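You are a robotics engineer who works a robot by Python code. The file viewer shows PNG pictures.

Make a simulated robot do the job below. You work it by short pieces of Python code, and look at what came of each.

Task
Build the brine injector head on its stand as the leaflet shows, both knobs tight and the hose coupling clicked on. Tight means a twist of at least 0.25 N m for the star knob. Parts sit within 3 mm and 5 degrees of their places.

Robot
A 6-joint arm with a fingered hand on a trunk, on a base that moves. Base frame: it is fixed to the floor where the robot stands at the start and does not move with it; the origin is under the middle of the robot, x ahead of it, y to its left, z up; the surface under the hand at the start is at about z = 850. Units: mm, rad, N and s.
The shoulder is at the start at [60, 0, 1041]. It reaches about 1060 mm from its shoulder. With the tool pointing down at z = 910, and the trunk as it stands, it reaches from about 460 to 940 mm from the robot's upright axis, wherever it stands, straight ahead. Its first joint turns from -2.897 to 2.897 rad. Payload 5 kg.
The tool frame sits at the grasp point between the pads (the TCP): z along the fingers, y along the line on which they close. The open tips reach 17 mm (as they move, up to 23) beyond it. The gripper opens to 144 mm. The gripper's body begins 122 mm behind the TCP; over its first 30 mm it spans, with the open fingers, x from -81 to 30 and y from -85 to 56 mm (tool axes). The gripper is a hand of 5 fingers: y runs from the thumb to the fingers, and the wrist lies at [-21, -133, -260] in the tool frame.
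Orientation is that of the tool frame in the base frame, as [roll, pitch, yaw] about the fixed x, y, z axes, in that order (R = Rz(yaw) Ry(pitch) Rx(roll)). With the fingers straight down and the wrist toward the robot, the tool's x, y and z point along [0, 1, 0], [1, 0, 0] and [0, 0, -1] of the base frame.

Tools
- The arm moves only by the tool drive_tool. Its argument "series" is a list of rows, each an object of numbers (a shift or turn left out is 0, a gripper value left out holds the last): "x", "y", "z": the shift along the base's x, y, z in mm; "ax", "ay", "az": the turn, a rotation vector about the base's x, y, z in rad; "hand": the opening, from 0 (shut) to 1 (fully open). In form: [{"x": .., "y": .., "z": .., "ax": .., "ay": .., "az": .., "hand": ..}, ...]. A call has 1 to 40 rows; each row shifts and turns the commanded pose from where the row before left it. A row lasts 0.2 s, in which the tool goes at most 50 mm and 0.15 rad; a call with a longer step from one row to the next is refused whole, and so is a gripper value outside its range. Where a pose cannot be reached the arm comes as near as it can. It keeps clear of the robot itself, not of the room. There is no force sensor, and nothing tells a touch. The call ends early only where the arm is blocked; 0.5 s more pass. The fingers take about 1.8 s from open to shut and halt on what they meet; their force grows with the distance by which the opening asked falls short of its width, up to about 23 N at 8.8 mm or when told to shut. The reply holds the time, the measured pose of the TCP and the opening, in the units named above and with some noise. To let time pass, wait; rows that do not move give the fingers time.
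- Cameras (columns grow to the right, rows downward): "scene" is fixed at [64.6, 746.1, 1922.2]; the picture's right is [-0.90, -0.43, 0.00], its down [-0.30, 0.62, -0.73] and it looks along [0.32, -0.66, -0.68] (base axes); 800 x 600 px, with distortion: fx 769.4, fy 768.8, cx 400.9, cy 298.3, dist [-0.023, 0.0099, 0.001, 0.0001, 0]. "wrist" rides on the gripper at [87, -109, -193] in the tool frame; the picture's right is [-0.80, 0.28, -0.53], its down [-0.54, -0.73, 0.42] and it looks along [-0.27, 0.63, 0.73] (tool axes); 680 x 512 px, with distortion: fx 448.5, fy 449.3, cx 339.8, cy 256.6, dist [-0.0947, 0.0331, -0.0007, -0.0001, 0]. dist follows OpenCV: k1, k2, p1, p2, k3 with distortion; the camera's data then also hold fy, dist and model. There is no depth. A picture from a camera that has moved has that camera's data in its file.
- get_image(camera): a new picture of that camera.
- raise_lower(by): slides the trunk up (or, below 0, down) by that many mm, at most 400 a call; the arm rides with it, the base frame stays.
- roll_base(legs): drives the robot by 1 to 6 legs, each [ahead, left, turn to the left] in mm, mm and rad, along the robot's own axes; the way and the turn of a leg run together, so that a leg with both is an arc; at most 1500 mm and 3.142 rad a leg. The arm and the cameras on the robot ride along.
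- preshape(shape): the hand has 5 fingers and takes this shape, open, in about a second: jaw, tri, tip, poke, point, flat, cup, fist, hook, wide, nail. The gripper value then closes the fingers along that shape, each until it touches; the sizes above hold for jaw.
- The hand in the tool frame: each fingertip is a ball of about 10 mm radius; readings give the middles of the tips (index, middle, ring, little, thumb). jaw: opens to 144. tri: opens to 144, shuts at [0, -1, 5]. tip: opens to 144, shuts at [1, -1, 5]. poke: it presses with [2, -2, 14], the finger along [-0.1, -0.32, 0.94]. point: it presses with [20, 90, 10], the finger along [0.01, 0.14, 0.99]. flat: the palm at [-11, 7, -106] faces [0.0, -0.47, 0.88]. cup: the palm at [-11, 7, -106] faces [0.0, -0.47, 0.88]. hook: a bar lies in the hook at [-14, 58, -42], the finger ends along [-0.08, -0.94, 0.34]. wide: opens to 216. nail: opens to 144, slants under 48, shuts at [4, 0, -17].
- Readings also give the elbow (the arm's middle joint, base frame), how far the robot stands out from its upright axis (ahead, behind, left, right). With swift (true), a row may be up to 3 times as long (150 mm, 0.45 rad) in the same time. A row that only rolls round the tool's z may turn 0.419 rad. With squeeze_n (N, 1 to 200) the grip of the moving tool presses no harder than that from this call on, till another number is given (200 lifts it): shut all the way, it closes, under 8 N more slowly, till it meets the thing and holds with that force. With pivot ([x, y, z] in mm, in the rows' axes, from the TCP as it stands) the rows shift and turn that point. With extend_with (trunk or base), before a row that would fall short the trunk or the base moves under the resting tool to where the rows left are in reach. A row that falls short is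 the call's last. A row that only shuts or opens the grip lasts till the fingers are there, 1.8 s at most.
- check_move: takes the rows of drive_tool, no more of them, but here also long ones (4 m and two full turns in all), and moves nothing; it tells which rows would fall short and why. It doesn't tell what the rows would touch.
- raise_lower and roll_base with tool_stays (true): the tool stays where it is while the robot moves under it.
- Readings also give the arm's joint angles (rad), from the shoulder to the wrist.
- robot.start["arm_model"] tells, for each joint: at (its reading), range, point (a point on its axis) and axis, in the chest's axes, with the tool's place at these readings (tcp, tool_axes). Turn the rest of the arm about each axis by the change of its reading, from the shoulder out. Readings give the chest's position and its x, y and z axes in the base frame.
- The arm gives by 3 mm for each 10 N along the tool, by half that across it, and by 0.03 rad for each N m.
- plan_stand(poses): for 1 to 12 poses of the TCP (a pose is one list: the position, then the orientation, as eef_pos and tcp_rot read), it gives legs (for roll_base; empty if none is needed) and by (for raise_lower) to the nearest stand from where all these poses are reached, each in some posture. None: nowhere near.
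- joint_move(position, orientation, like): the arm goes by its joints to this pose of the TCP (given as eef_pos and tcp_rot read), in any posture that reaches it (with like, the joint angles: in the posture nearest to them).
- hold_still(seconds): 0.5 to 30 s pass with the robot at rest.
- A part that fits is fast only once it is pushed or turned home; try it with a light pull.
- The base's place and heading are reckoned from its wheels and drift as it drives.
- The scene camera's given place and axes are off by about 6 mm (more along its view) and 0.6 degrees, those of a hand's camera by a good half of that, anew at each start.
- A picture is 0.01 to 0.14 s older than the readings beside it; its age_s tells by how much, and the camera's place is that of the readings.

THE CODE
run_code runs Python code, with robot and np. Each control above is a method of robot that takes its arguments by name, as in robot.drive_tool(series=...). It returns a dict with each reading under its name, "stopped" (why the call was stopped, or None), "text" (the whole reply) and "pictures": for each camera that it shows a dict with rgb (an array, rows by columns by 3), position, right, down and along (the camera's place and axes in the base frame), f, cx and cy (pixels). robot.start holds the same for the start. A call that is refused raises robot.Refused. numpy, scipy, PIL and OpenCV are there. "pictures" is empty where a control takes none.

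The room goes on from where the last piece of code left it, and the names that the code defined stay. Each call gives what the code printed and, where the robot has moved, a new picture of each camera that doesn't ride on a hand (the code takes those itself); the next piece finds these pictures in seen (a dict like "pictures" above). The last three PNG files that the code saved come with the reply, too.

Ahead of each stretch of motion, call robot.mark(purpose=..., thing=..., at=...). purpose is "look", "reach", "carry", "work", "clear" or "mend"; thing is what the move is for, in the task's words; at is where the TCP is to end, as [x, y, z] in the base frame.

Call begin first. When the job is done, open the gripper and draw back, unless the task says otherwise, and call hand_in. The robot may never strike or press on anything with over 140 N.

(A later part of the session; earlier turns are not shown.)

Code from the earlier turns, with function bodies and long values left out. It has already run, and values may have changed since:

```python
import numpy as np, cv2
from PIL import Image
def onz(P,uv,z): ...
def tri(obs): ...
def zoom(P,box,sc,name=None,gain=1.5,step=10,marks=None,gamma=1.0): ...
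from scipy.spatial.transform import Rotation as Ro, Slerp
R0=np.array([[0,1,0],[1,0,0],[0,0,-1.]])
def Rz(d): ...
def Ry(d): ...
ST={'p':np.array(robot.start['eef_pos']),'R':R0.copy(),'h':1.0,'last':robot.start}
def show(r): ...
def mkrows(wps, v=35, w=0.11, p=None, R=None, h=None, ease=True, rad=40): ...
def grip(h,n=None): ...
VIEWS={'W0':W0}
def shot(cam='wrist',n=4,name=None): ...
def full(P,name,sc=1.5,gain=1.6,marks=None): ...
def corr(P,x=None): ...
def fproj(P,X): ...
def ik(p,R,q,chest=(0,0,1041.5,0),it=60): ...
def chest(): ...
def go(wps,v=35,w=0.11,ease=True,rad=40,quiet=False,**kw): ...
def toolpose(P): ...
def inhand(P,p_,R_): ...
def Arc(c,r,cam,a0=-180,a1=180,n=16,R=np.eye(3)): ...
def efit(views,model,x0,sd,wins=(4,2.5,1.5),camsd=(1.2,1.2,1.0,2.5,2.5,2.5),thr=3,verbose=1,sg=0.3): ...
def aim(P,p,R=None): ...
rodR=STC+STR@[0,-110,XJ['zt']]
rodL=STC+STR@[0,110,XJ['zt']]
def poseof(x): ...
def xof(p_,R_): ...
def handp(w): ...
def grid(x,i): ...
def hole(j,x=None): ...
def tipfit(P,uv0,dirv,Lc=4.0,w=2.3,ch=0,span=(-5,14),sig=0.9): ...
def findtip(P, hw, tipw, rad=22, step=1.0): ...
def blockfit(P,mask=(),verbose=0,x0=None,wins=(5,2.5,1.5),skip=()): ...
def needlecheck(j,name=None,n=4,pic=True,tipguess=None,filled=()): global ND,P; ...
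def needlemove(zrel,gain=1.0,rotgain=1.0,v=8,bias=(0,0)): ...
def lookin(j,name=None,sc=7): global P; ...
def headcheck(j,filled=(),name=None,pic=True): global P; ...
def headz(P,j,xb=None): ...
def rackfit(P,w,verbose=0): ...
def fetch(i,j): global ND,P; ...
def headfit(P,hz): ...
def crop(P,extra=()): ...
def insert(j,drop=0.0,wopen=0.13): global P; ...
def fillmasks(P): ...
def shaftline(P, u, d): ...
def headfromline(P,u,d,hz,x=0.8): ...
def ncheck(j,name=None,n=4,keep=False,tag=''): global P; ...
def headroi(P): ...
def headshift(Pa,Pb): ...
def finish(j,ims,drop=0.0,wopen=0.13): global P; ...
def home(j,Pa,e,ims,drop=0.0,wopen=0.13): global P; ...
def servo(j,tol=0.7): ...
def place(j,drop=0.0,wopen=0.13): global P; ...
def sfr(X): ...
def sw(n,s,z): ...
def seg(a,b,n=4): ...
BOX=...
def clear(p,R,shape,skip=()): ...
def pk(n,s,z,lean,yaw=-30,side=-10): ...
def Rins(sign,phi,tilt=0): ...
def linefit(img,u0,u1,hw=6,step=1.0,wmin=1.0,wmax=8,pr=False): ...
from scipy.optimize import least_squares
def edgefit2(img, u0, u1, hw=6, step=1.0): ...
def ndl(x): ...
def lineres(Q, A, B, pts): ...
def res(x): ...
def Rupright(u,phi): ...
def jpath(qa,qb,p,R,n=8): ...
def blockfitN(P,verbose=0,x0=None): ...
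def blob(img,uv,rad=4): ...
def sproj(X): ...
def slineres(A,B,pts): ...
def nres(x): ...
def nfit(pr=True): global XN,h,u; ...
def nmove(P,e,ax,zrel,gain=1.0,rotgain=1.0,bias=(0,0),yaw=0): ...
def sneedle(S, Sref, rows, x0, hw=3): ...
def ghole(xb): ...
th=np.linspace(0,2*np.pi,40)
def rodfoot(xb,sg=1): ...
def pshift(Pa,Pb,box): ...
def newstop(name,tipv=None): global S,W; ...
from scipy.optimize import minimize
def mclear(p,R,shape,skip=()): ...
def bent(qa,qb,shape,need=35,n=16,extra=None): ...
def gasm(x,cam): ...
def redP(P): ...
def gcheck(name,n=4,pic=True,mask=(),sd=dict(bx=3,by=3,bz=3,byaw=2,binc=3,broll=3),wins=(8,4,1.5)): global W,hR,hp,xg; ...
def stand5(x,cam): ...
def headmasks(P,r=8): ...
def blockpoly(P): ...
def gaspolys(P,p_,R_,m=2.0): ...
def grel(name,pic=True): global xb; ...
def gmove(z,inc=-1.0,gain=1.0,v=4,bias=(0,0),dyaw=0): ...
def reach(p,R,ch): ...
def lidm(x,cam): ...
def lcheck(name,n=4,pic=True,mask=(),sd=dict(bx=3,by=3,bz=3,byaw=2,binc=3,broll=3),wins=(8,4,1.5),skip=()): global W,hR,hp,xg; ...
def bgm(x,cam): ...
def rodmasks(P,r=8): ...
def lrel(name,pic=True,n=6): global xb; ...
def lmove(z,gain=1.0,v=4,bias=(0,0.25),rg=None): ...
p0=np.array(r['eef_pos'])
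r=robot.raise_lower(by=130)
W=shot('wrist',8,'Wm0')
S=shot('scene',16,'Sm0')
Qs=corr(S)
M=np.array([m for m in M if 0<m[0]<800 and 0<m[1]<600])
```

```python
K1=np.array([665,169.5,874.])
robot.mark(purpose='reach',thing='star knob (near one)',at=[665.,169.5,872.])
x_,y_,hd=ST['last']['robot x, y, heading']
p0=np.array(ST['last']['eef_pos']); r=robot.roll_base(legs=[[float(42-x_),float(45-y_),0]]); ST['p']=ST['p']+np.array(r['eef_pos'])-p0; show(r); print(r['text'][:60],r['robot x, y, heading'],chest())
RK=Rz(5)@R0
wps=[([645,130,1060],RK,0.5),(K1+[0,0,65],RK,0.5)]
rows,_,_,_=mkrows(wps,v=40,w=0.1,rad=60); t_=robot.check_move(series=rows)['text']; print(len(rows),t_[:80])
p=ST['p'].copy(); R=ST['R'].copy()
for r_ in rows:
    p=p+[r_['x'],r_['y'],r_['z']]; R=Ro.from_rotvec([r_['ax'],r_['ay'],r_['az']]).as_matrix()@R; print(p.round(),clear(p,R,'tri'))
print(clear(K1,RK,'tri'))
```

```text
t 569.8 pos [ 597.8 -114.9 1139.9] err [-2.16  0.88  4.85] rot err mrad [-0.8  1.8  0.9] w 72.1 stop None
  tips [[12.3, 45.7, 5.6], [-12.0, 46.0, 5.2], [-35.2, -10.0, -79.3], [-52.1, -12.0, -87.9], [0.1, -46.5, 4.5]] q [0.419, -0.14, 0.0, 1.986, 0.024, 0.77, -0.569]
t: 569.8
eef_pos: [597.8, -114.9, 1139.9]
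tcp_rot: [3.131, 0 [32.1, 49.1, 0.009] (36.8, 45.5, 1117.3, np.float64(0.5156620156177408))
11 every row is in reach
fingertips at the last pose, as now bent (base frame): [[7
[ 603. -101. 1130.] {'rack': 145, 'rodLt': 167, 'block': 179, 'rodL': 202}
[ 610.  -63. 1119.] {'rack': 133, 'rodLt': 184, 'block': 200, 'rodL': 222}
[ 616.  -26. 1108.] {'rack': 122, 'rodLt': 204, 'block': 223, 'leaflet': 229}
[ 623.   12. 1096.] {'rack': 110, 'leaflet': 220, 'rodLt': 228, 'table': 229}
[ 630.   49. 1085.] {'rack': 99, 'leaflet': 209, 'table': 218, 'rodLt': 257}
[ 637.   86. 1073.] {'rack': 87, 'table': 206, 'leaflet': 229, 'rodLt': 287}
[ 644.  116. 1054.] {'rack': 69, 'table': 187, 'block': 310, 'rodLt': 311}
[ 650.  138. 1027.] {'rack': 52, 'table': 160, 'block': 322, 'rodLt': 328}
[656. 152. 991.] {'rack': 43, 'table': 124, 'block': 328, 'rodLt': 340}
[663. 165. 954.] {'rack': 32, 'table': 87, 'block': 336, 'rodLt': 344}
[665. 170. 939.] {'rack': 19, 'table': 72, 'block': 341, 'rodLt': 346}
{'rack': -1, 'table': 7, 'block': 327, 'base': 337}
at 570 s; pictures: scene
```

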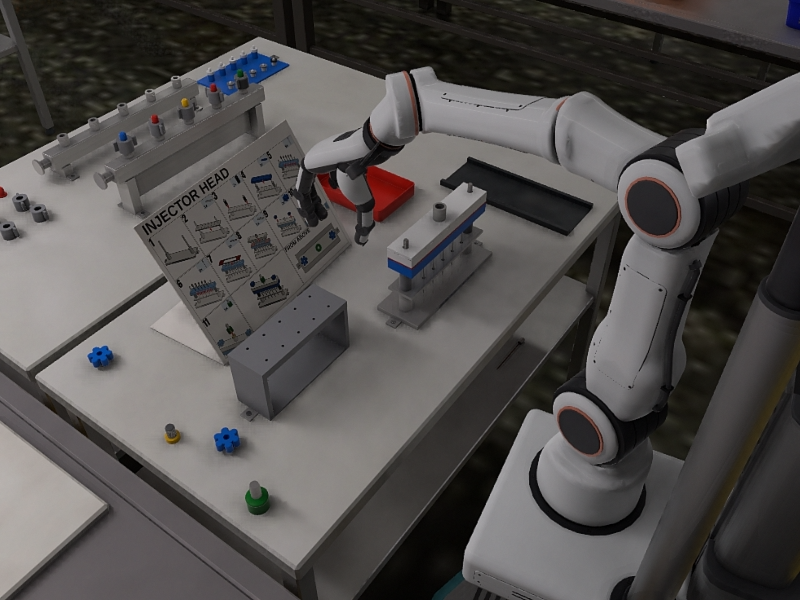

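```python
S=VIEWS['Sm0']; Qs=corr(S)
def starpts(c,ang,R1=15.5,r1=5.6,R0_=13.5,n=7):
    o=[]
    for k in range(6):
        a=np.radians(ang+60*k); b=a+np.linspace(-1.5,1.5,n); o.append(np.c_[R1*np.cos(a)+r1*np.cos(b),R1*np.sin(a)+r1*np.sin(b)])
    return np.vstack(o)+c[:2]
def starmask(Q,c,ang,z0,z1,box,sc=4,R1=15.5,r1=5.6,R0_=13.5):
    im=np.zeros((int((box[3]-box[1])*sc),int((box[2]-box[0])*sc)),np.uint8)
    for cc,rr in [(c[:2],R0_)]+[(c[:2]+R1*np.r_[np.cos(np.radians(ang+60*k)),np.sin(np.radians(ang+60*k))],r1) for k in range(6)]:
        u=fproj(Q,np.vstack([np.c_[cc[0]+rr*np.cos(th),cc[1]+rr*np.sin(th),z+0*th] for z in(z0,z1)]))
        cv2.fillConvexPoly(im,np.round(cv2.convexHull((((u-box[:2]+0.5)*sc-0.5)*16).astype(np.float32))[:,0]).astype(np.int32),255,cv2.LINE_AA,4)
    return cv2.resize(im.astype(np.float32)/255,(box[2]-box[0],box[3]-box[1]),interpolation=cv2.INTER_AREA)
def fitstar_scene(S,c):
    Q=corr(S); u=fproj(Q,c)[0].round().astype(int); box=np.array([u[0]-22,u[1]-20,u[0]+22,u[1]+24]); f=S['fl'][box[1]:box[3],box[0]:box[2]]
    b=np.clip((f[...,2]-f[...,0])/(f[...,2]+f[...,0]+6)/0.75,0,1); best=None
    for a0 in(0,20,40):
        s=least_squares(lambda x:(cv2.GaussianBlur(starmask(Q,np.r_[x[:2],0],x[2],c[2]-12,c[2],box,R1=x[3],r1=x[4]),(0,0),0.9)-b).ravel(),[c[0],c[1],a0,15.5,5.6],diff_step=None,x_scale=[1,1,3,1,1],jac='3-point',method='trf',max_nfev=1) if 0 else minimize(lambda x:((cv2.GaussianBlur(starmask(Q,np.r_[x[:2],0],x[2],c[2]-12,c[2],box,R1=x[3],r1=x[4]),(0,0),0.9)-b)**2).sum(),[c[0],c[1],a0,15.5,5.6],method='Powell',options=dict(xtol=.02,ftol=1e-3))
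        if best is None or s.fun<best.fun: best=s
    return best.x,best.fun
for c in(K1,np.array([984.5,116,874.])): print(fitstar_scene(S,c))
def sbox(c,r,z): q=sfr(np.r_[c,0]); return ((q[0]-r,q[1]-r,850),(q[0]+r,q[1]+r,z))
BOX['strainer']=sbox([765,196],13,880); BOX['coupling']=sbox([556.5,243],18,910); BOX['lid']=((-28,-131,988),(28,131,1016)); BOX['port']=((-13,-13,1016),(13,13,1045))
for yw in range(-100,50,10): print(yw,clear(K1,Rz(yw)@R0,'tri',skip=('table',)),reach(K1,Rz(yw)@R0,chest()))
```

```text
(array([665.91, 169.3 ,  16.15,  14.8 ,   6.17]), np.float32(4.148982))
(array([988.22, 115.19,  38.36,  14.67,   6.14]), np.float32(3.533506))
-100 {'rack': 6, 'coupling': 40, 'strainer': 68, 'base': 341} (array([-0.42,  0.77,  0.  ,  1.44, -1.02,  1.64,  1.9 ]), 0.0)
-90 {'rack': 5, 'coupling': 45, 'strainer': 71, 'base': 340} (array([-0.43,  0.71,  0.  ,  1.54, -1.05,  1.5 ,  1.87]), 0.0)
-80 {'rack': 6, 'coupling': 52, 'strainer': 67, 'lid': 339} (array([-0.44,  0.66,  0.  ,  1.63, -1.07,  1.37,  1.84]), 0.2)
-70 {'rack': 4, 'coupling': 62, 'strainer': 62, 'lid': 332} (array([-0.44,  0.6 ,  0.  ,  1.72, -1.1 ,  1.22,  1.81]), 0.1)
-60 {'rack': -3, 'strainer': 57, 'coupling': 60, 'lid': 327} (array([-0.43,  0.55,  0.  ,  1.81, -1.14,  1.08,  1.78]), 0.0)
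-50 {'rack': -4, 'strainer': 53, 'coupling': 53, 'lid': 324} (array([-0.42,  0.5 ,  0.  ,  1.89, -1.19,  0.93,  1.75]), 0.0)
-40 {'rack': -6, 'coupling': 48, 'strainer': 49, 'lid': 324} (array([-0.39,  0.46,  0.  ,  1.96, -1.24,  0.79,  1.72]), 0.0)
-30 {'rack': -6, 'coupling': 45, 'strainer': 46, 'lid': 326} (array([-0.36,  0.43,  0.  ,  2.02, -1.29,  0.63,  1.68]), 0.2)
-20 {'rack': -4, 'strainer': 44, 'coupling': 44, 'lid': 331} (array([-0.32,  0.4 ,  0.  ,  2.07, -1.34,  0.48,  1.64]), 0.1)
-10 {'rack': 0, 'strainer': 43, 'coupling': 47, 'lid': 333} (array([-0.27,  0.38,  0.  ,  2.1 , -1.39,  0.32,  1.59]), 0.1)
0 {'rack': -1, 'strainer': 42, 'coupling': 51, 'lid': 326} (array([-0.22,  0.37,  0.  ,  2.11, -1.39,  0.16,  1.49]), 0.1)
10 {'rack': 0, 'strainer': 38, 'coupling': 58, 'lid': 316} (array([-0.17,  0.37,  0.  ,  2.11, -0.07,  0.02,  0.06]), 0.3)
20 {'rack': 2, 'strainer': 36, 'coupling': 66, 'lid': 296} (array([-0.12,  0.38,  0.  ,  2.09,  1.25,  0.16, -1.5 ]), 0.2)
30 {'rack': 7, 'strainer': 36, 'coupling': 74, 'lid': 280} (array([-0.07,  0.41,  0.  ,  2.05,  1.18,  0.32, -1.68]), 0.0)
40 {'rack': 13, 'strainer': 38, 'coupling': 83, 'lid': 267} (array([-0.04,  0.44,  0.  ,  2.  ,  1.05,  0.47, -1.81]), 0.0)
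at 570 s; pictures: none, as the robot has not moved
```

```python
K1=np.array([666,169.3,874.]); RK=Rz(46)@R0
wps=[([655,150,1065],RK,0.47),(K1+[0,0,55],RK,0.47)]
rows,_,_,_=mkrows(wps,v=40,w=0.1,rad=50); t_=robot.check_move(series=rows)['text']; print(len(rows),t_[:80]); assert t_.startswith('every')
p=ST['p'].copy(); R=ST['R'].copy(); q=np.array(ST['last']['joint angles'])
for r_ in rows:
    p=p+[r_['x'],r_['y'],r_['z']]; R=Ro.from_rotvec([r_['ax'],r_['ay'],r_['az']]).as_matrix()@R; q,e=ik(p,R,q,chest(),it=80); print(p.round(),round(mclear(p,R,'tri')),q.round(2))
r=go(wps,v=40,w=0.1,rad=50)
W=shot('wrist',8,'Wm1'); full(W,'a.png',1.5,1.4)
c=fproj(corr(W),K1)[0].round().astype(int); zoom(W,(c[0]-60,c[1]-50,c[0]+60,c[1]+70),8,'b.png',gain=1.8)
```

```text
15 every row is in reach
fingertips at the last pose, as now bent (base frame): [[6
[ 602. -105. 1132.] 146 [ 0.4  -0.13  0.    1.99  0.05  0.75 -0.6 ]
[ 608.  -79. 1125.] 140 [ 0.36 -0.12  0.    2.    0.12  0.75 -0.7 ]
[ 613.  -53. 1119.] 133 [ 0.33 -0.11  0.    2.01  0.17  0.76 -0.8 ]
[ 618.  -27. 1112.] 126 [ 0.29 -0.09  0.    2.    0.22  0.77 -0.89]
[ 624.   -1. 1105.] 119 [ 0.25 -0.06  0.    2.    0.27  0.78 -0.99]
[ 629.   25. 1098.] 112 [ 0.21 -0.04  0.    1.99  0.31  0.79 -1.07]
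[ 634.   51. 1091.] 105 [ 0.17 -0.01  0.    1.97  0.35  0.81 -1.16]
[ 640.   77. 1084.] 98 [ 0.13  0.03  0.    1.95  0.38  0.83 -1.24]
[ 645.  103. 1077.] 91 [ 0.09  0.07  0.    1.92  0.4   0.86 -1.32]
[ 651.  128. 1069.] 84 [ 0.06  0.12  0.    1.89  0.42  0.88 -1.4 ]
[ 655.  146. 1050.] 71 [ 0.03  0.17  0.    1.87  0.46  0.89 -1.49]
[ 659.  156. 1020.] 51 [ 0.01  0.21  0.    1.9   0.53  0.81 -1.51]
[662. 162. 982.] 38 [-0.    0.27  0.    1.92  0.62  0.73 -1.58]
[665. 167. 944.] 28 [-0.01  0.33  0.    1.94  0.73  0.66 -1.66]
[666. 169. 929.] 23 [-0.02  0.36  0.    1.94  0.78  0.64 -1.69]
t 573.4 pos [663.4 172.2 932.9] err [-2.6  2.9  3.9] rot err mrad [-1.9  4.6  0.4] w 68.3 stop None
  tips [[12.5, 43.3, 5.4], [-12.5, 44.1, 5.2], [-35.6, -10.6, -78.0], [-50.2, -12.2, -87.9], [-0.2, -46.3, 3.8]] q [-0.019, 0.347, 0.0, 1.948, 0.761, 0.641, -1.674]
at 573 s; pictures: scene, a.png, b.png
```

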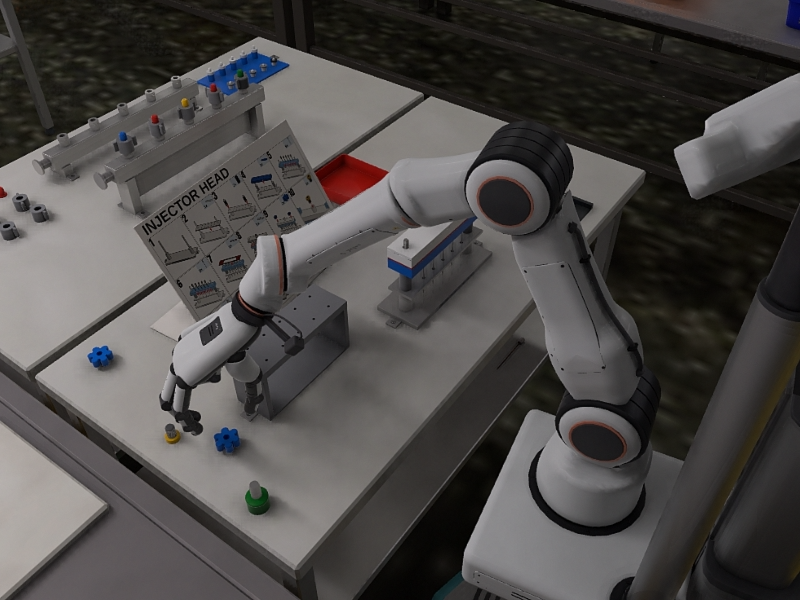

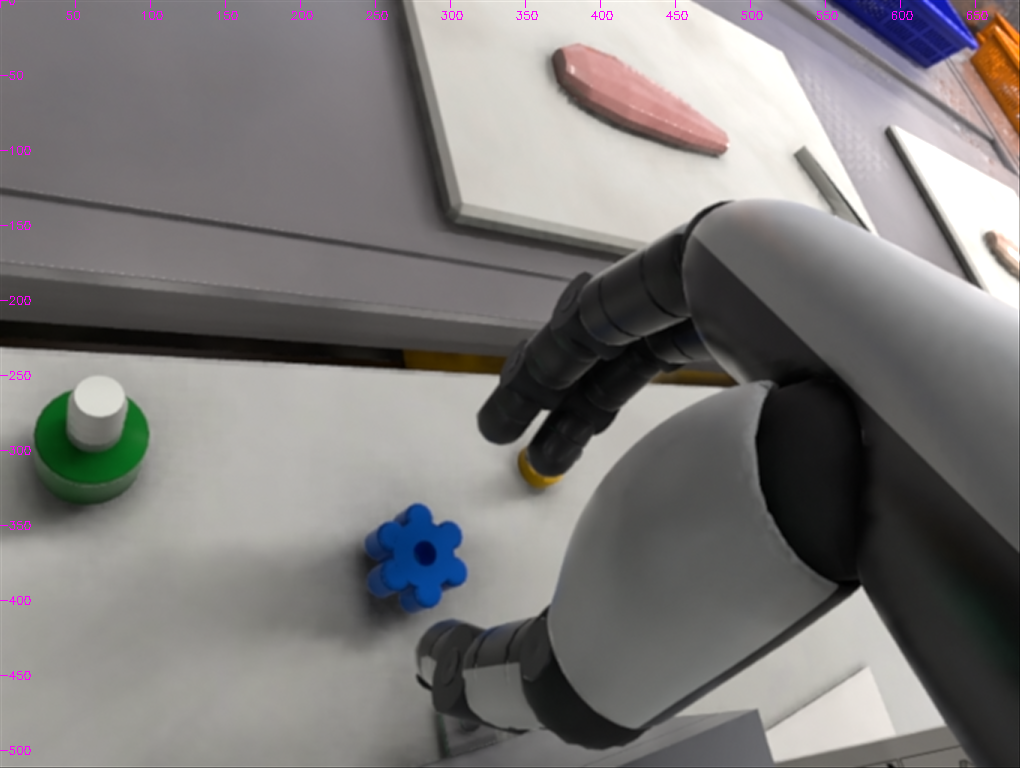

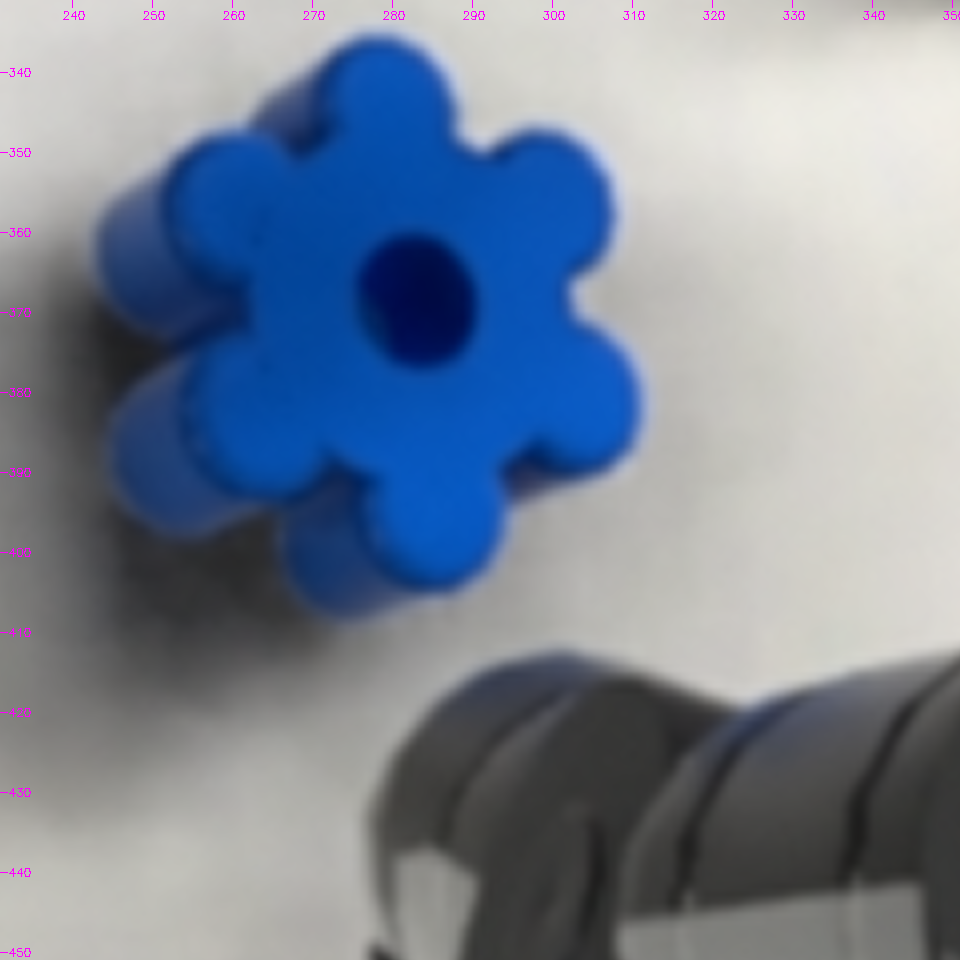

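```python
def blueP(P):
    f=P['fl']; return np.clip((f[...,2]-f[...,0])/(f[...,2]+f[...,0]+6),0,1)
def knobmask(Q,x,box,sc=4):
    p_,R_=poseof(x); im=np.zeros((int((box[3]-box[1])*sc),int((box[2]-box[0])*sc)),np.uint8); cir=np.c_[np.cos(th),np.sin(th),0*th]
    parts=[(np.zeros(3),x['r0'])]+[(x['R1']*np.r_[np.cos(k*np.pi/3),np.sin(k*np.pi/3),0],x['r1']) for k in range(6)]
    X=np.vstack([np.vstack([c+rr*cir,c+rr*cir-[0,0,x['bt']]]) for c,rr in parts]); U=fproj(Q,p_+X@R_.T).reshape(7,-1,2)
    for u_ in U: cv2.fillConvexPoly(im,np.round(cv2.convexHull((((u_-box[:2]+0.5)*sc-0.5)*16).astype(np.float32))[:,0]).astype(np.int32),255,cv2.LINE_8,4)
    return im
def knobm(x,cam):
    # outline of the star: arcs of the lobes at top and bottom that are not hidden, and the bore
    p_,R_=poseof(x); m={}; cl=(cam-p_)@R_; az=np.degrees(np.arctan2(cl[1],cl[0]))
    for k in range(6):
        c=x['R1']*np.r_[np.cos(k*np.pi/3),np.sin(k*np.pi/3),0]; rel=(60*k-az+180)%360-180
        m['top%d'%k]=Arc(p_+R_@c,x['r1'],cam,rel-75,rel+75,9,R_)
        if abs(rel)<100: m['bot%d'%k]=Arc(p_+R_@(c-[0,0,x['bt']]),x['r1'],cam,max(rel-55,-75),min(rel+55,75),7,R_)
    m['bore']=Arc(p_,x['rb'],cam,-180,180,18,R_); return m
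Q=corr(W); X=tri([(Q,(283,368.7)),(corr(VIEWS['Sm0']),(225.8,436.5))]); print(X)
for uv in[(279,345),(298.5,356.5),(302,381),(285.5,395),(263,383),(260,357)]:
    v_=np.ravel(onz(Q,uv,876)-onz(Q,(283,368.7),876)); print(np.hypot(*v_[:2]).round(1),np.degrees(np.arctan2(v_[1],v_[0])).round(1))
print(onz(Q,(283,368.7),876))
```

```text
(array([657.22, 176.71, 888.4 ]), [np.float64(1.4426541388787144), np.float64(1.4426541388789376)])
15.1 80.1
14.1 18.4
14.7 -47.3
16.1 -104.7
16.4 -163.9
16.5 138.9
[[662.38 177.72 876.  ]]
at 573 s; pictures: none, as the robot has not moved
```

```python
def bluePic(P):
    g=blueP(P); Pn=dict(P); Pn['fl']=(0.6*np.repeat((g*160)[...,None],3,2)+0.4*P['fl']*[0.3,0.7,1.6]).astype(np.float32); Pn['rgb']=np.clip(Pn['fl'],0,255).astype(np.uint8); return Pn
KN=dict(bx=662.2,by=177.5,bz=876.,byaw=17.,binc=0.,broll=0.,R1=15.3,r1=6.0,r0=13.5,bt=14.,rb=5.2)
x,o=efit([dict(P=W,fix=True,mask=[])],knobm,dict(KN),dict(bx=3,by=3,byaw=5,R1=1,r1=1,bt=3,rb=1),wins=(4,2.5,1.5),verbose=1)
zoom(W,(235,325,325,415),11,'b.png',gain=2.0,marks=o[0]['u'][o[0]['ok']]); KN=dict(x)
zoom(W,(10,235,120,345),9,'a.png',gain=2.0)
```

```text
view 0 n 91 mad 0.16 [0. 0. 0. 0. 0. 0.]
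  bx 661.43±0.05, by 177.58±0.04, byaw 16.54±0.19, R1 15.45±0.15, r1 6.18±0.12, bt 13.13±0.27, rb 4.99±0.09
at 573 s; pictures: b.png, a.png
```

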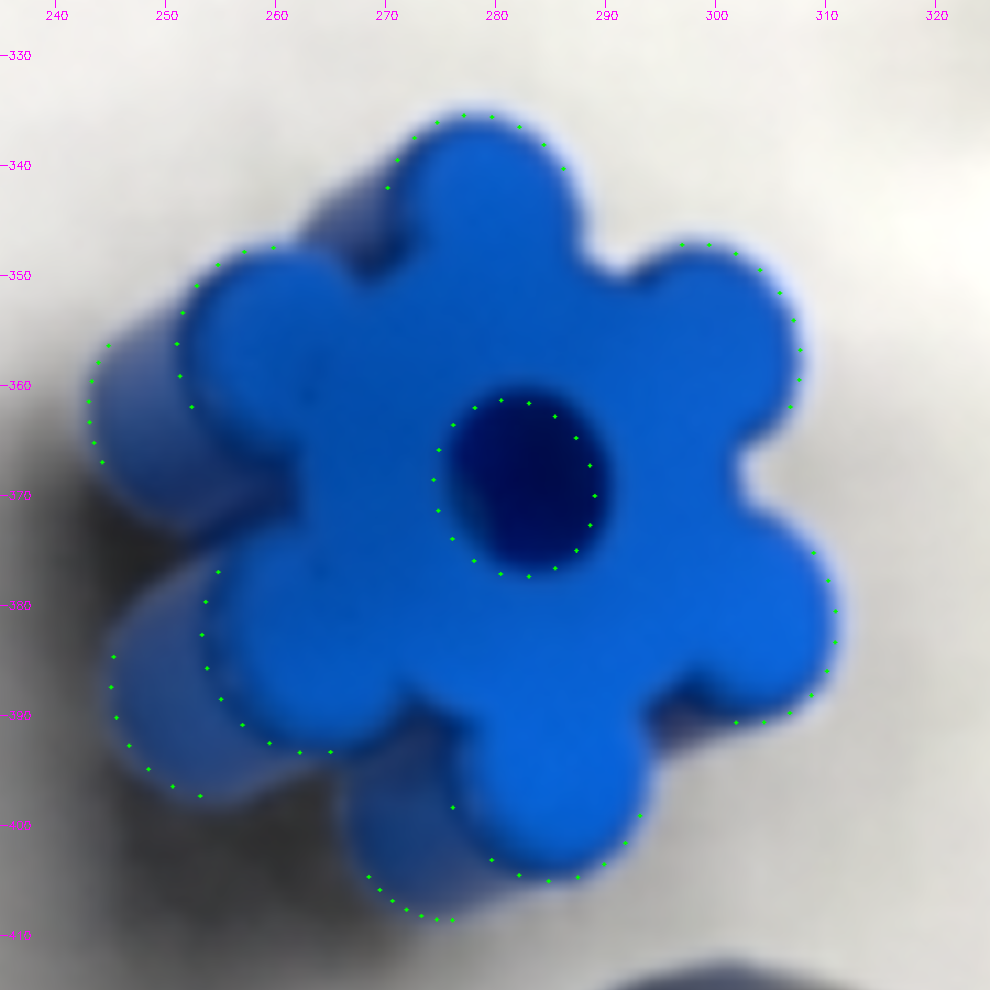

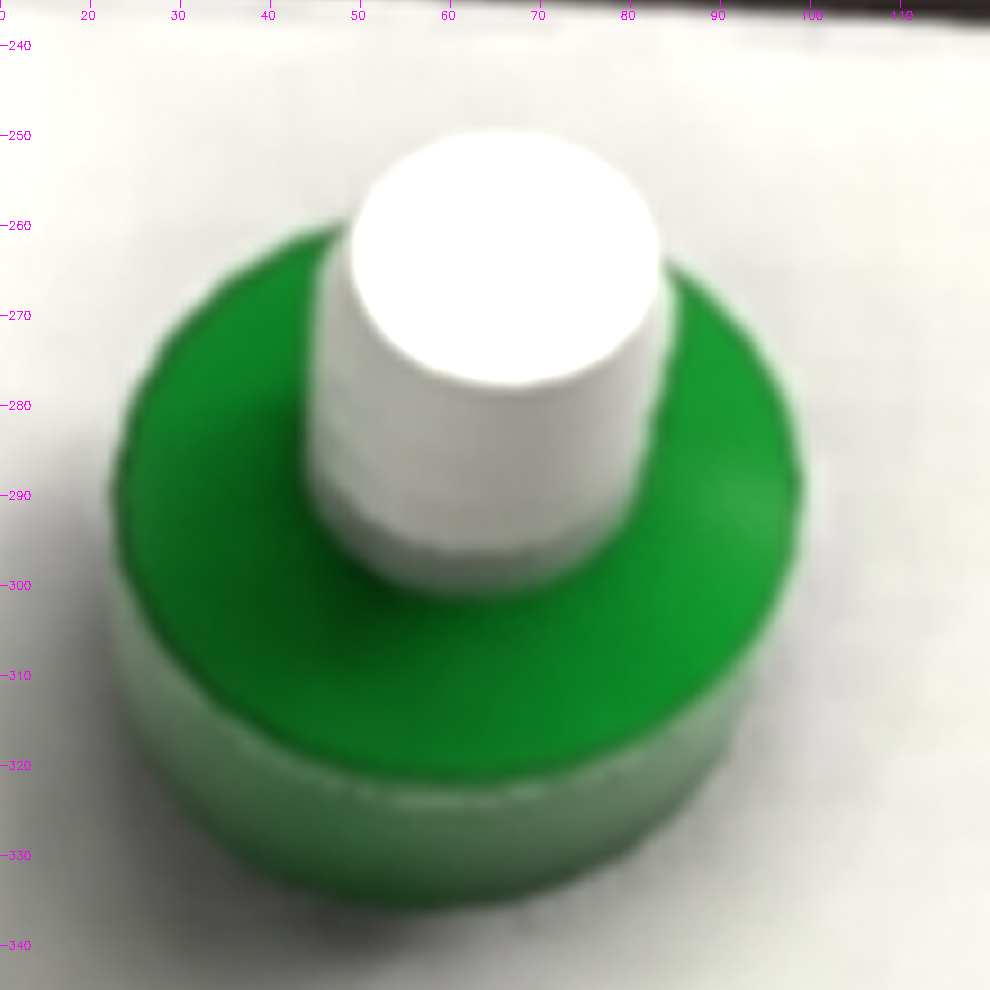

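```python
S=VIEWS['Sm0']
a=zoom(S,(80,335,125,380),11,gain=2.0,step=5); b=zoom(S,(205,420,250,465),11,gain=2.0,step=5); Image.fromarray(np.hstack([a,b])).save('a.png')
c=[]
for k,P_ in VIEWS.items():
    if P_['rgb'].shape[1]!=680: continue
    for Kp in([657,177,870],[978,124,870]):
        d_=np.array(Kp)-P_['position']
        if d_@P_['along']>100:
            u_=fproj(corr(P_),np.array(Kp,float))[0]
            if 30<u_[0]<650 and 30<u_[1]<490 and (d_@P_['along'])/np.linalg.norm(d_)>0.7:
                blue=blueP(P_)[int(u_[1])-8:int(u_[1])+8,int(u_[0])-8:int(u_[0])+8].max() if 'fl' in P_ else 0
                if blue>0.4: c.append((round(np.degrees(np.arcsin(-d_[2]/np.linalg.norm(d_)))),round(np.linalg.norm(d_)),k,u_.round()))
c.sort(key=lambda t:t[0]); print(c[:25])
```

```text
[(22, 453, 'W15', array([255.,  37.])), (23, 582, 'Wd1', array([456.,  68.])), (23, 580, 'Wd2', array([454.,  65.])), (23, 579, 'Wd3', array([452.,  64.])), (24, 584, 'W_c2', array([450.,  74.])), (24, 581, 'Wd4', array([449.,  69.])), (24, 586, 'Wd5', array([445.,  75.])), (28, 374, 'W19', array([274.,  71.])), (29, 674, 'W1', array([331.,  38.])), (29, 362, 'W18', array([245.,  67.])), (30, 328, 'We4', array([272., 400.])), (32, 380, 'We1', array([232., 441.])), (32, 360, 'We2', array([212., 479.])), (36, 314, 'We3', array([266., 430.])), (37, 356, 'W9', array([212.,  40.])), (37, 347, 'We5', array([270., 379.])), (37, 503, 'Ng', array([257., 117.])), (40, 413, 'Wg1', array([372., 210.])), (40, 528, 'Np', array([241., 139.])), (43, 769, 'W0', array([209., 107.])), (43, 600, 'We6', array([514., 443.])), (47, 312, 'Wd1', array([320., 221.])), (47, 310, 'Wd2', array([315., 217.])), (47, 309, 'Wd3', array([313., 216.])), (48, 317, 'W_c2', array([313., 228.]))]
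at 573 s; pictures: a.png
```

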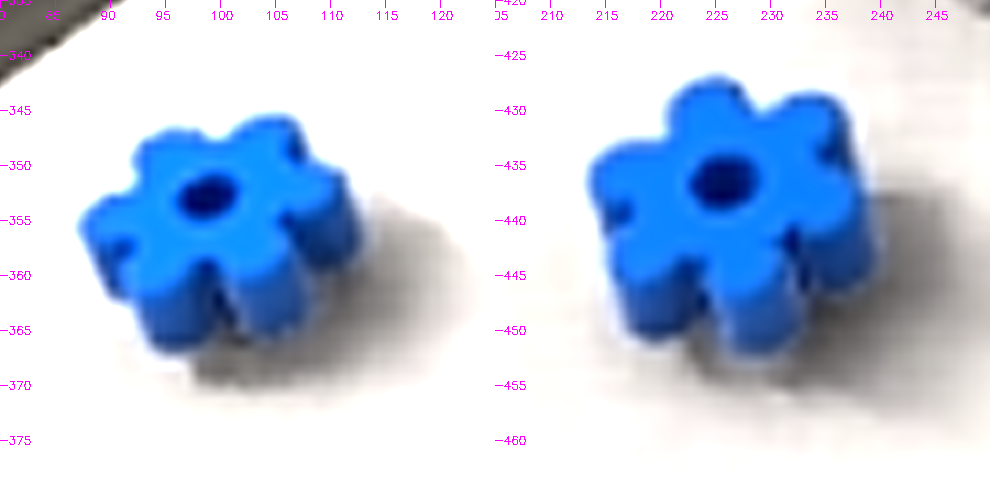

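```python
ims=[]
for k,c_ in[('W15',(255,40)),('W19',(274,71)),('We4',(272,400)),('We1',(232,441)),('Wd1',(320,221)),('Wd1',(456,68))]:
    y0=max(c_[1]-45,0); ims.append(zoom(VIEWS[k],(c_[0]-45,y0,c_[0]+45,y0+90),5,gain=1.8))
Image.fromarray(np.vstack([np.hstack(ims[:3]),np.hstack(ims[3:])])).save('a.png')
full(VIEWS['We4'],'b.png',1.5,1.5)
```

```text
at 573 s; pictures: a.png, b.png
```

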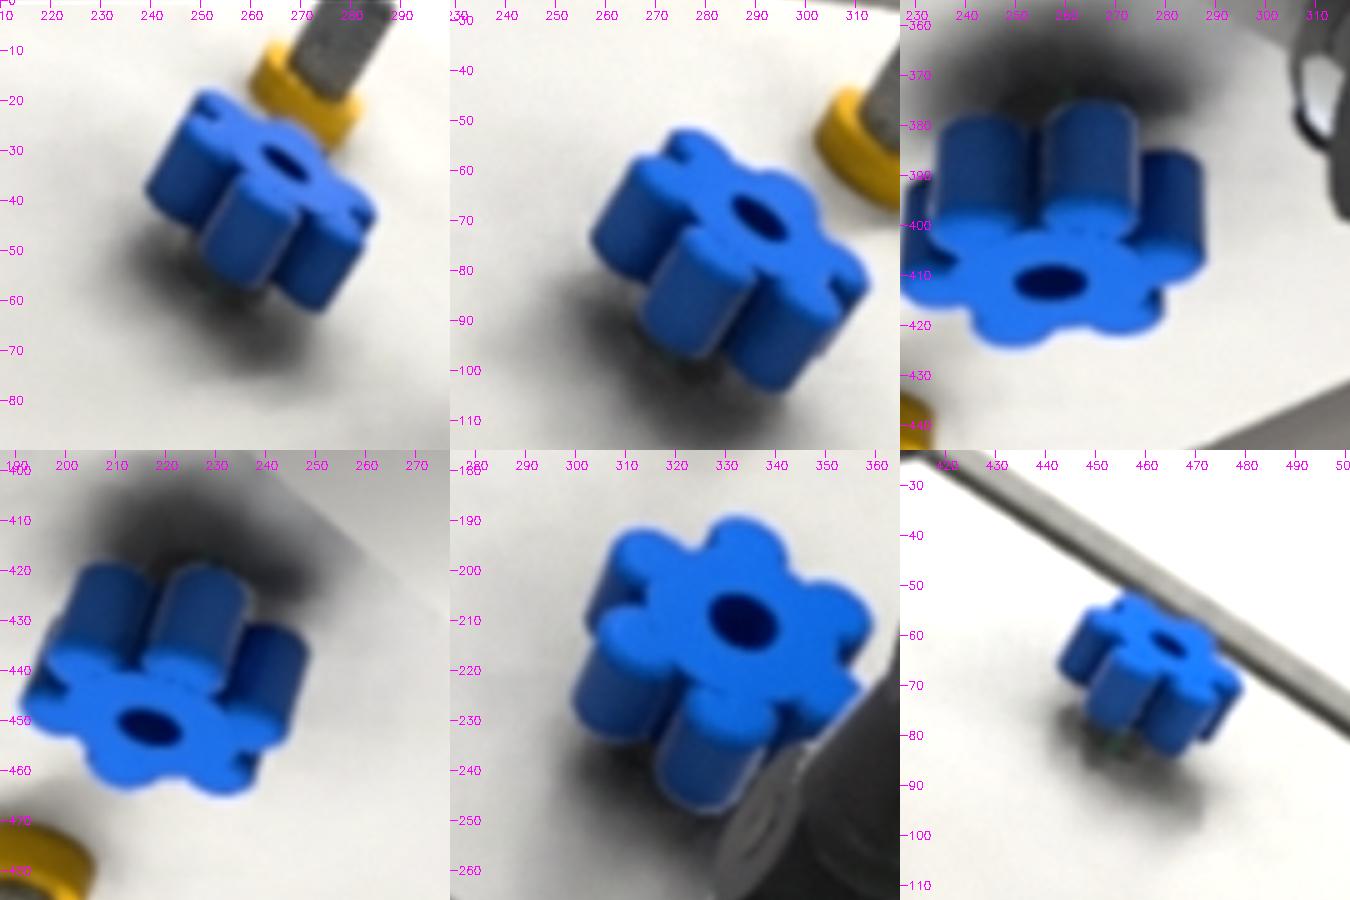

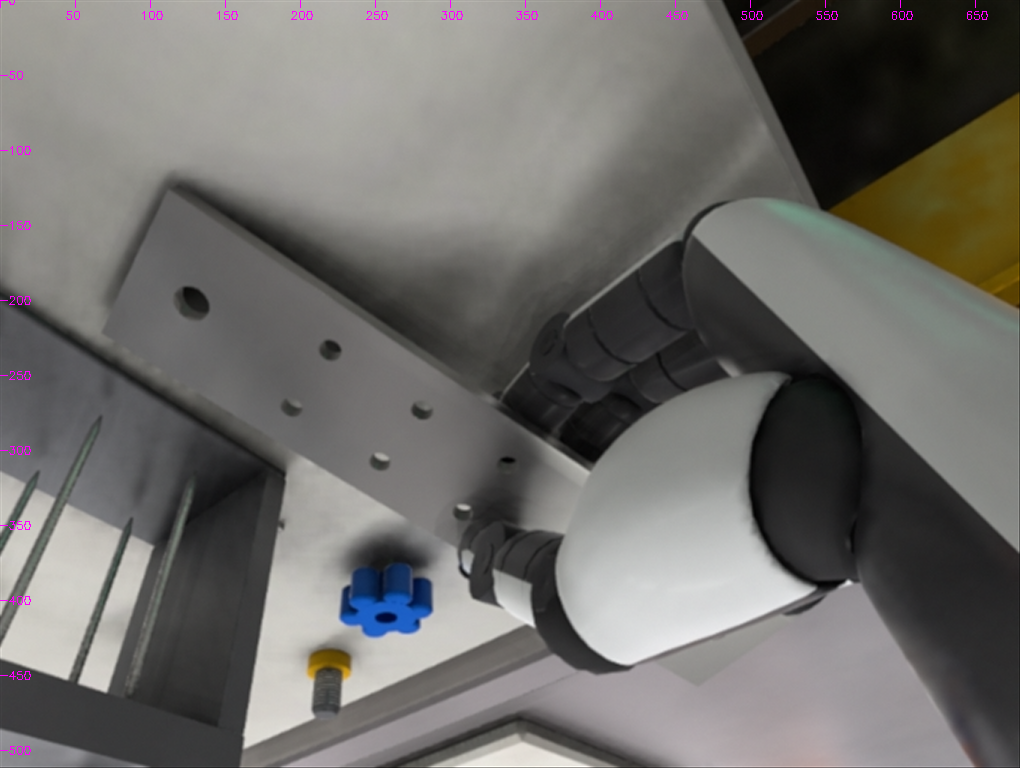

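```python
obs=[('W15',(267,32.7)),('W19',(291,69.7)),('We4',(257,411.5)),('We1',(216.7,451.3)),('Wd1',(333.3,210.3)),('Sm0',(225.8,436.5))]
print(tri([(corr(VIEWS[k]),u_) for k,u_ in obs])); print(tri([(corr(VIEWS[k]),u_) for k,u_ in [obs[0],obs[1],obs[4],obs[5]]]))
print('k2',tri([(corr(VIEWS['Wd1']),(464.6,62)),(corr(VIEWS['Sm0']),(98.8,352.8))]))
def knobm(x,cam):
    p_,R_=poseof(x); m={}; cl=(cam-p_)@R_; az=np.degrees(np.arctan2(cl[1],cl[0]))
    for k in range(6):
        c=x['R1']*np.r_[np.cos(k*np.pi/3),np.sin(k*np.pi/3),0]; rel=(60*k-az+180)%360-180
        if abs(rel)>55: m['top%d'%k]=Arc(p_+R_@(c-[0,0,x['ft']]),x['r1'],cam,*((max(rel-75,80),rel+75) if rel>0 else (rel-75,min(rel+75,-80))),9,R_)
        if abs(rel)<100: m['bot%d'%k]=Arc(p_+R_@(c-[0,0,x['bt']]),x['r1'],cam,max(rel-55,-75),min(rel+55,75),7,R_)
    m['bore']=Arc(p_,x['rb'],cam,-180,180,18,R_); return m
for zt in(880,884):
    c=np.ravel(onz(corr(W),(283,368.5),zt)); x0=dict(KN,bx=c[0],by=c[1],bz=zt,ft=1.0,bt=16)
    x,o=efit([dict(P=W,fix=True,mask=[])],knobm,x0,dict(bx=3,by=3,byaw=5,R1=1,r1=1,bt=3,rb=1,ft=1),wins=(4,2.5,1.5),verbose=1)
P_=VIEWS['We4']; c=np.ravel(onz(corr(P_),(257,411.5),882)); x1,o1=efit([dict(P=P_,fix=True,mask=[])],knobm,dict(x,bx=c[0],by=c[1],bz=882),dict(bx=3,by=3,byaw=5,R1=1,r1=1,bt=3,rb=1,ft=1),wins=(4,2.5,1.5),verbose=1)
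a=zoom(W,(235,325,325,415),7,gain=2.0,marks=o[0]['u'][o[0]['ok']]); b=zoom(P_,(215,355,305,445),7,gain=2.0,marks=o1[0]['u'][o1[0]['ok']]); Image.fromarray(np.hstack([a,b])).save('a.png')
```

```text
(array([665.34, 170.99, 877.42]), [np.float64(0.7319448415610135), np.float64(1.1714419402516494), np.float64(0.4763309740495508), np.float64(1.146991466048005), np.float64(1.0307695388969453), np.float64(0.6488698061787935)])
(array([665.19, 170.95, 877.17]), [np.float64(0.6691588935877533), np.float64(1.1039143990593936), np.float64(0.9916039060045813), np.float64(0.6649756317422427)])
k2 (array([986.48, 117.08, 877.8 ]), [np.float64(0.6436444377252496), np.float64(0.6436444377253328)])
  view 0 n 75 mad 0.02 [0. 0. 0. 0. 0. 0.]
  bx 660.28±0.07, by 177.39±0.04, byaw 16.58±0.21, R1 15.32±0.17, r1 6.06±0.16, bt 15.15±0.31, rb 5.02±0.05, ft 1.85±0.20
  view 0 n 75 mad 0.01 [0. 0. 0. 0. 0. 0.]
  bx 658.09±0.07, by 177.03±0.04, byaw 16.56±0.21, R1 15.09±0.17, r1 5.95±0.16, bt 14.90±0.30, rb 4.94±0.05, ft 1.83±0.20
  view 0 n 75 mad 0.11 [0. 0. 0. 0. 0. 0.]
  bx 658.59±0.10, by 165.85±0.08, byaw 16.20±0.33, R1 14.84±0.23, r1 5.68±0.21, bt 15.35±0.14, rb 4.68±0.07, ft 1.16±0.10
at 573 s; pictures: a.png
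```

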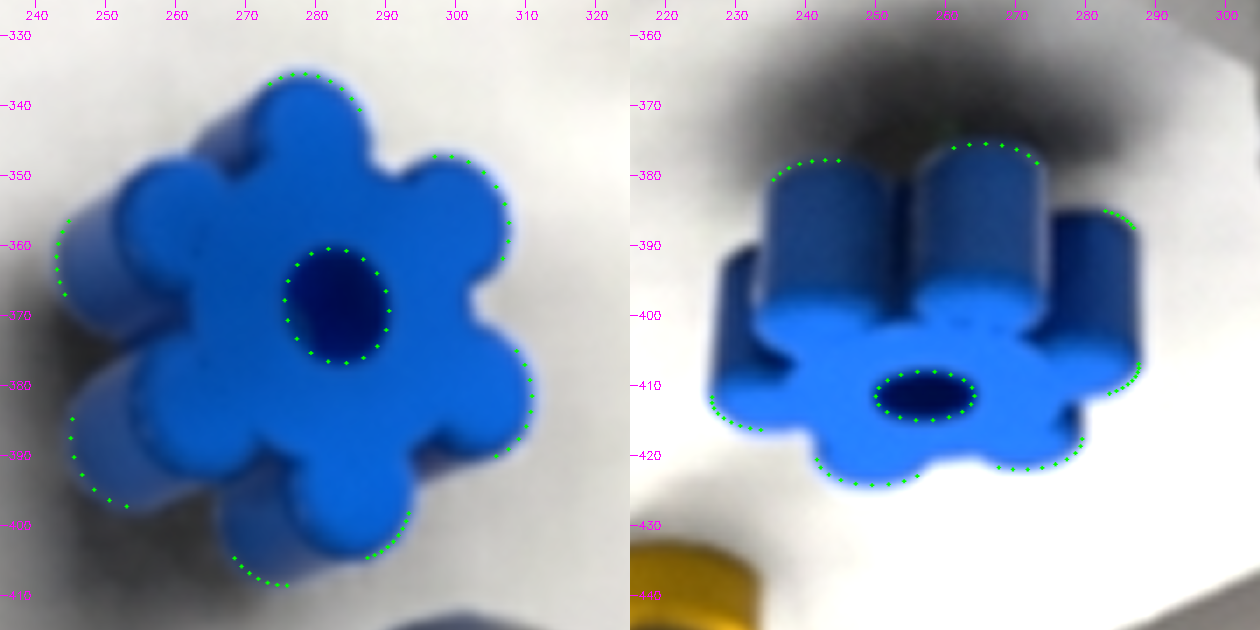

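```python
c=np.ravel(onz(corr(W),(283,368.5),877.4)); KN=dict(KN,bx=c[0],by=c[1],bz=877.4,byaw=16.5,R1=15.45,r1=6.12,bt=15.3,rb=5.06,ft=1.7)
x,o=efit([dict(P=W,fix=True,mask=[])],knobm,dict(KN),dict(bx=3,by=3,byaw=5),wins=(3,1.5),verbose=1); KN=dict(x)
RK=Rz(KN['byaw']+30)@R0; pk_=poseof(KN)[0]; p=pk_-RK@[0,-1.5,-2.8]
robot.mark(purpose='reach',thing='star knob (near one)',at=[float(v) for v in p])
cp,cR=aim(W,p,RK)
r=go([(cp+[0,0,22],cR,0.43),(cp,cR,0.43)],v=12,w=0.04,rad=8)
W=shot('wrist',6,'Wm2'); pt,Rt=toolpose(W)
x,o=efit([dict(P=W,fix=True,mask=[handp(62)])],knobm,dict(KN),dict(bx=3,by=3,bz=1,byaw=2),wins=(6,3,1.5),verbose=1); print(((poseof(x)[0]-pt)@Rt).round(1))
zoom(W,(270,260,420,430),6,'a.png',gain=2.0,marks=o[0]['u'][o[0]['ok']])
```

```text
view 0 n 75 mad 0.02 [0. 0. 0. 0. 0. 0.]
  bx 661.67±0.04, by 177.62±0.03, byaw 16.55±0.20
t 575.9 pos [662.6 178.9 875.1] err [-2.5   2.92  3.87] rot err mrad [ 1.1  3.2 -3.5] w 62.7 stop None
  tips [[12.1, 40.8, 5.8], [-12.6, 41.5, 5.2], [-34.2, -10.2, -79.2], [-50.2, -12.2, -87.9], [-0.6, -42.0, 3.6]] q [-0.03, 0.45, 0.0, 1.976, 0.993, 0.559, -1.888]
  view 0 n 46 mad 0.21 [0. 0. 0. 0. 0. 0.]
  bx 659.53±0.31, by 177.93±0.07, bz 878.93±0.43, byaw 15.45±0.30
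[ 0.7 -2.3 -4.9]
at 576 s; pictures: scene, a.png
```

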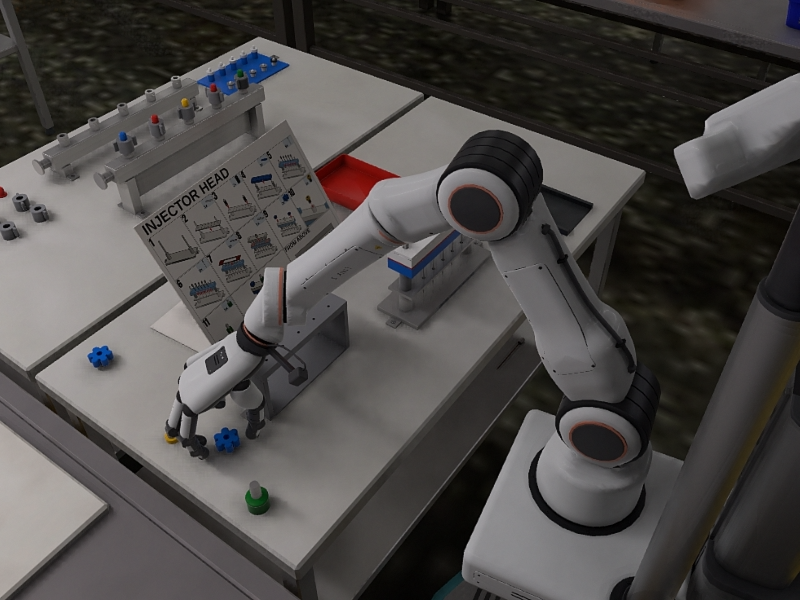

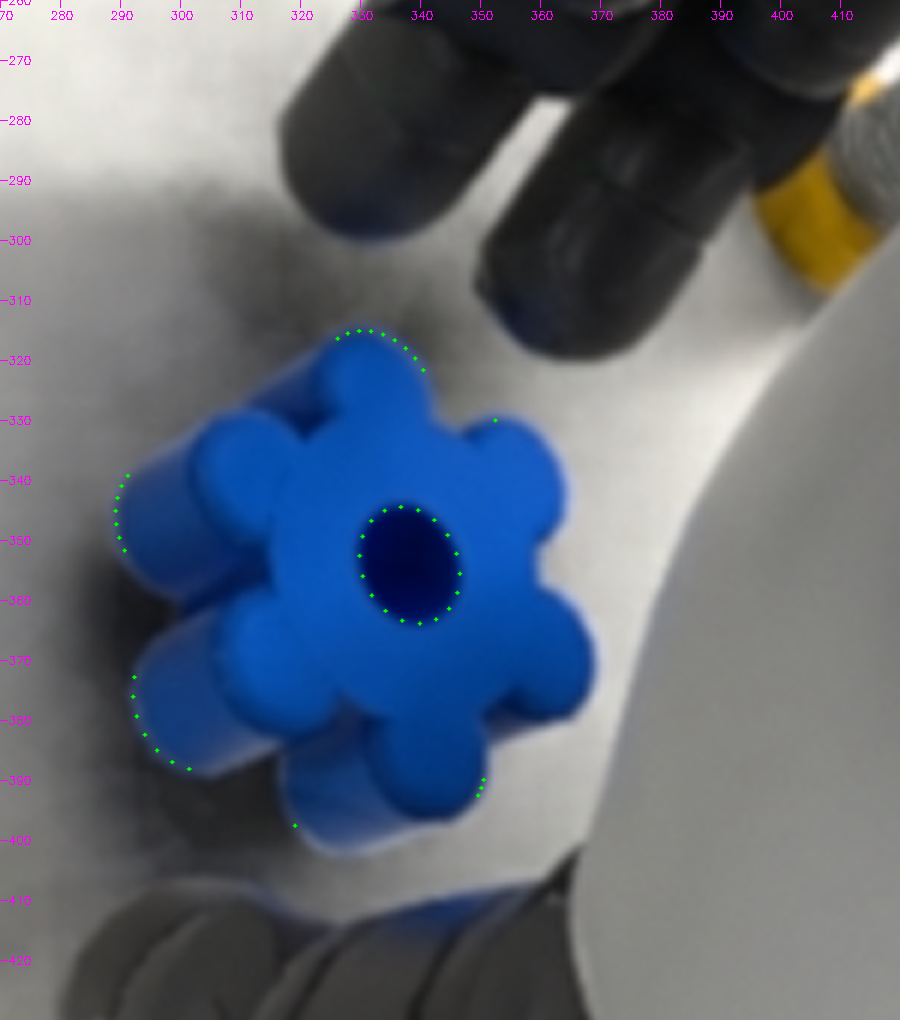

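```python
r=grip(0,12)
W=shot('wrist',6,'Wm3'); pt,Rt=toolpose(W)
TRIK=np.array([[680,205],[600,165],[515,127],[470,130],[452,150],[380,190],[330,255],[303,295],[312,319],[345,322],[352,335],[378,340],[374,400],[345,398],[330,402],[300,390],[280,410],[280,470],[350,505],[440,507],[500,457],[575,398],[645,512],[680,512]])
x,o=efit([dict(P=W,fix=True,mask=[TRIK])],knobm,dict(KN),dict(bx=3,by=3,bz=.01,byaw=4),wins=(6,3,1.5),verbose=1); hp,hR=inhand(W,*poseof(x)); print(hp.round(1),Ro.from_matrix(R0@hR).as_euler('ZXY',degrees=True).round(1))
a=zoom(W,(270,270,400,420),5,gain=2.2,marks=o[0]['u'][o[0]['ok']])
robot.mark(purpose='carry',thing='star knob onto the left rod',at=[535.,-244.,1058.])
r=go([(ST['p']+[0,0,22],None)],v=8)
W=shot('wrist',6,'Wm4'); pt,Rt=toolpose(W); x0=dict(KN); x0.update(xof(pt+Rt@hp,Rt@hR))
x,o=efit([dict(P=W,fix=True,mask=[TRIK])],knobm,x0,dict(bx=2,by=2,bz=.5,byaw=3,binc=3,broll=3),wins=(4,2,1.5),verbose=1); a_,b_=inhand(W,*poseof(x)); print(a_.round(1),Ro.from_matrix(R0@b_).as_euler('ZXY',degrees=True).round(1))
b=zoom(W,(270,270,400,420),5,gain=2.2,marks=o[0]['u'][o[0]['ok']]); Image.fromarray(np.hstack([a,b])).save('a.png')
```

```text
t 577.8 pos [662.5 178.8 875. ] err [-2.6   2.82  3.77] rot err mrad [ 2.6  3.2 -1.5] w 30.6 stop None
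  tips [[12.0, 22.7, 5.4], [-12.7, 24.8, 4.8], [-34.9, -10.2, -85.1], [-50.6, -10.5, -94.1], [0.1, -29.7, 3.8]] q [-0.03, 0.45, 0.0, 1.976, 0.993, 0.559, -1.888]
  view 0 n 50 mad 0.19 [0. 0. 0. 0. 0. 0.]
  bx 659.52±0.05, by 176.51±0.05, bz 877.40±0.01, byaw 16.51±0.29
[-0.2 -3.2 -3.5] [-29.9  -0.    0.1]
t 579.0 pos [663.3 179.2 896.4] err [-1.8   3.22  3.17] rot err mrad [ 1.8  3.9 -0.5] w 30.8 stop None
  tips [[12.0, 23.0, 5.3], [-12.7, 23.5, 5.2], [-36.0, -6.1, -93.3], [-52.0, -7.7, -99.7], [0.1, -29.7, 3.8]] q [-0.028, 0.407, 0.0, 1.97, 0.908, 0.585, -1.808]
  view 0 n 52 mad 0.11 [0. 0. 0. 0. 0. 0.]
  bx 660.31±0.19, by 175.33±0.06, bz 900.76±0.28, byaw 15.35±0.33, binc 0.37±0.40, broll -1.19±0.37
[-0.2 -3.8 -3.6] [-31.1   0.3  -1.1]
at 579 s; pictures: scene, a.png
```

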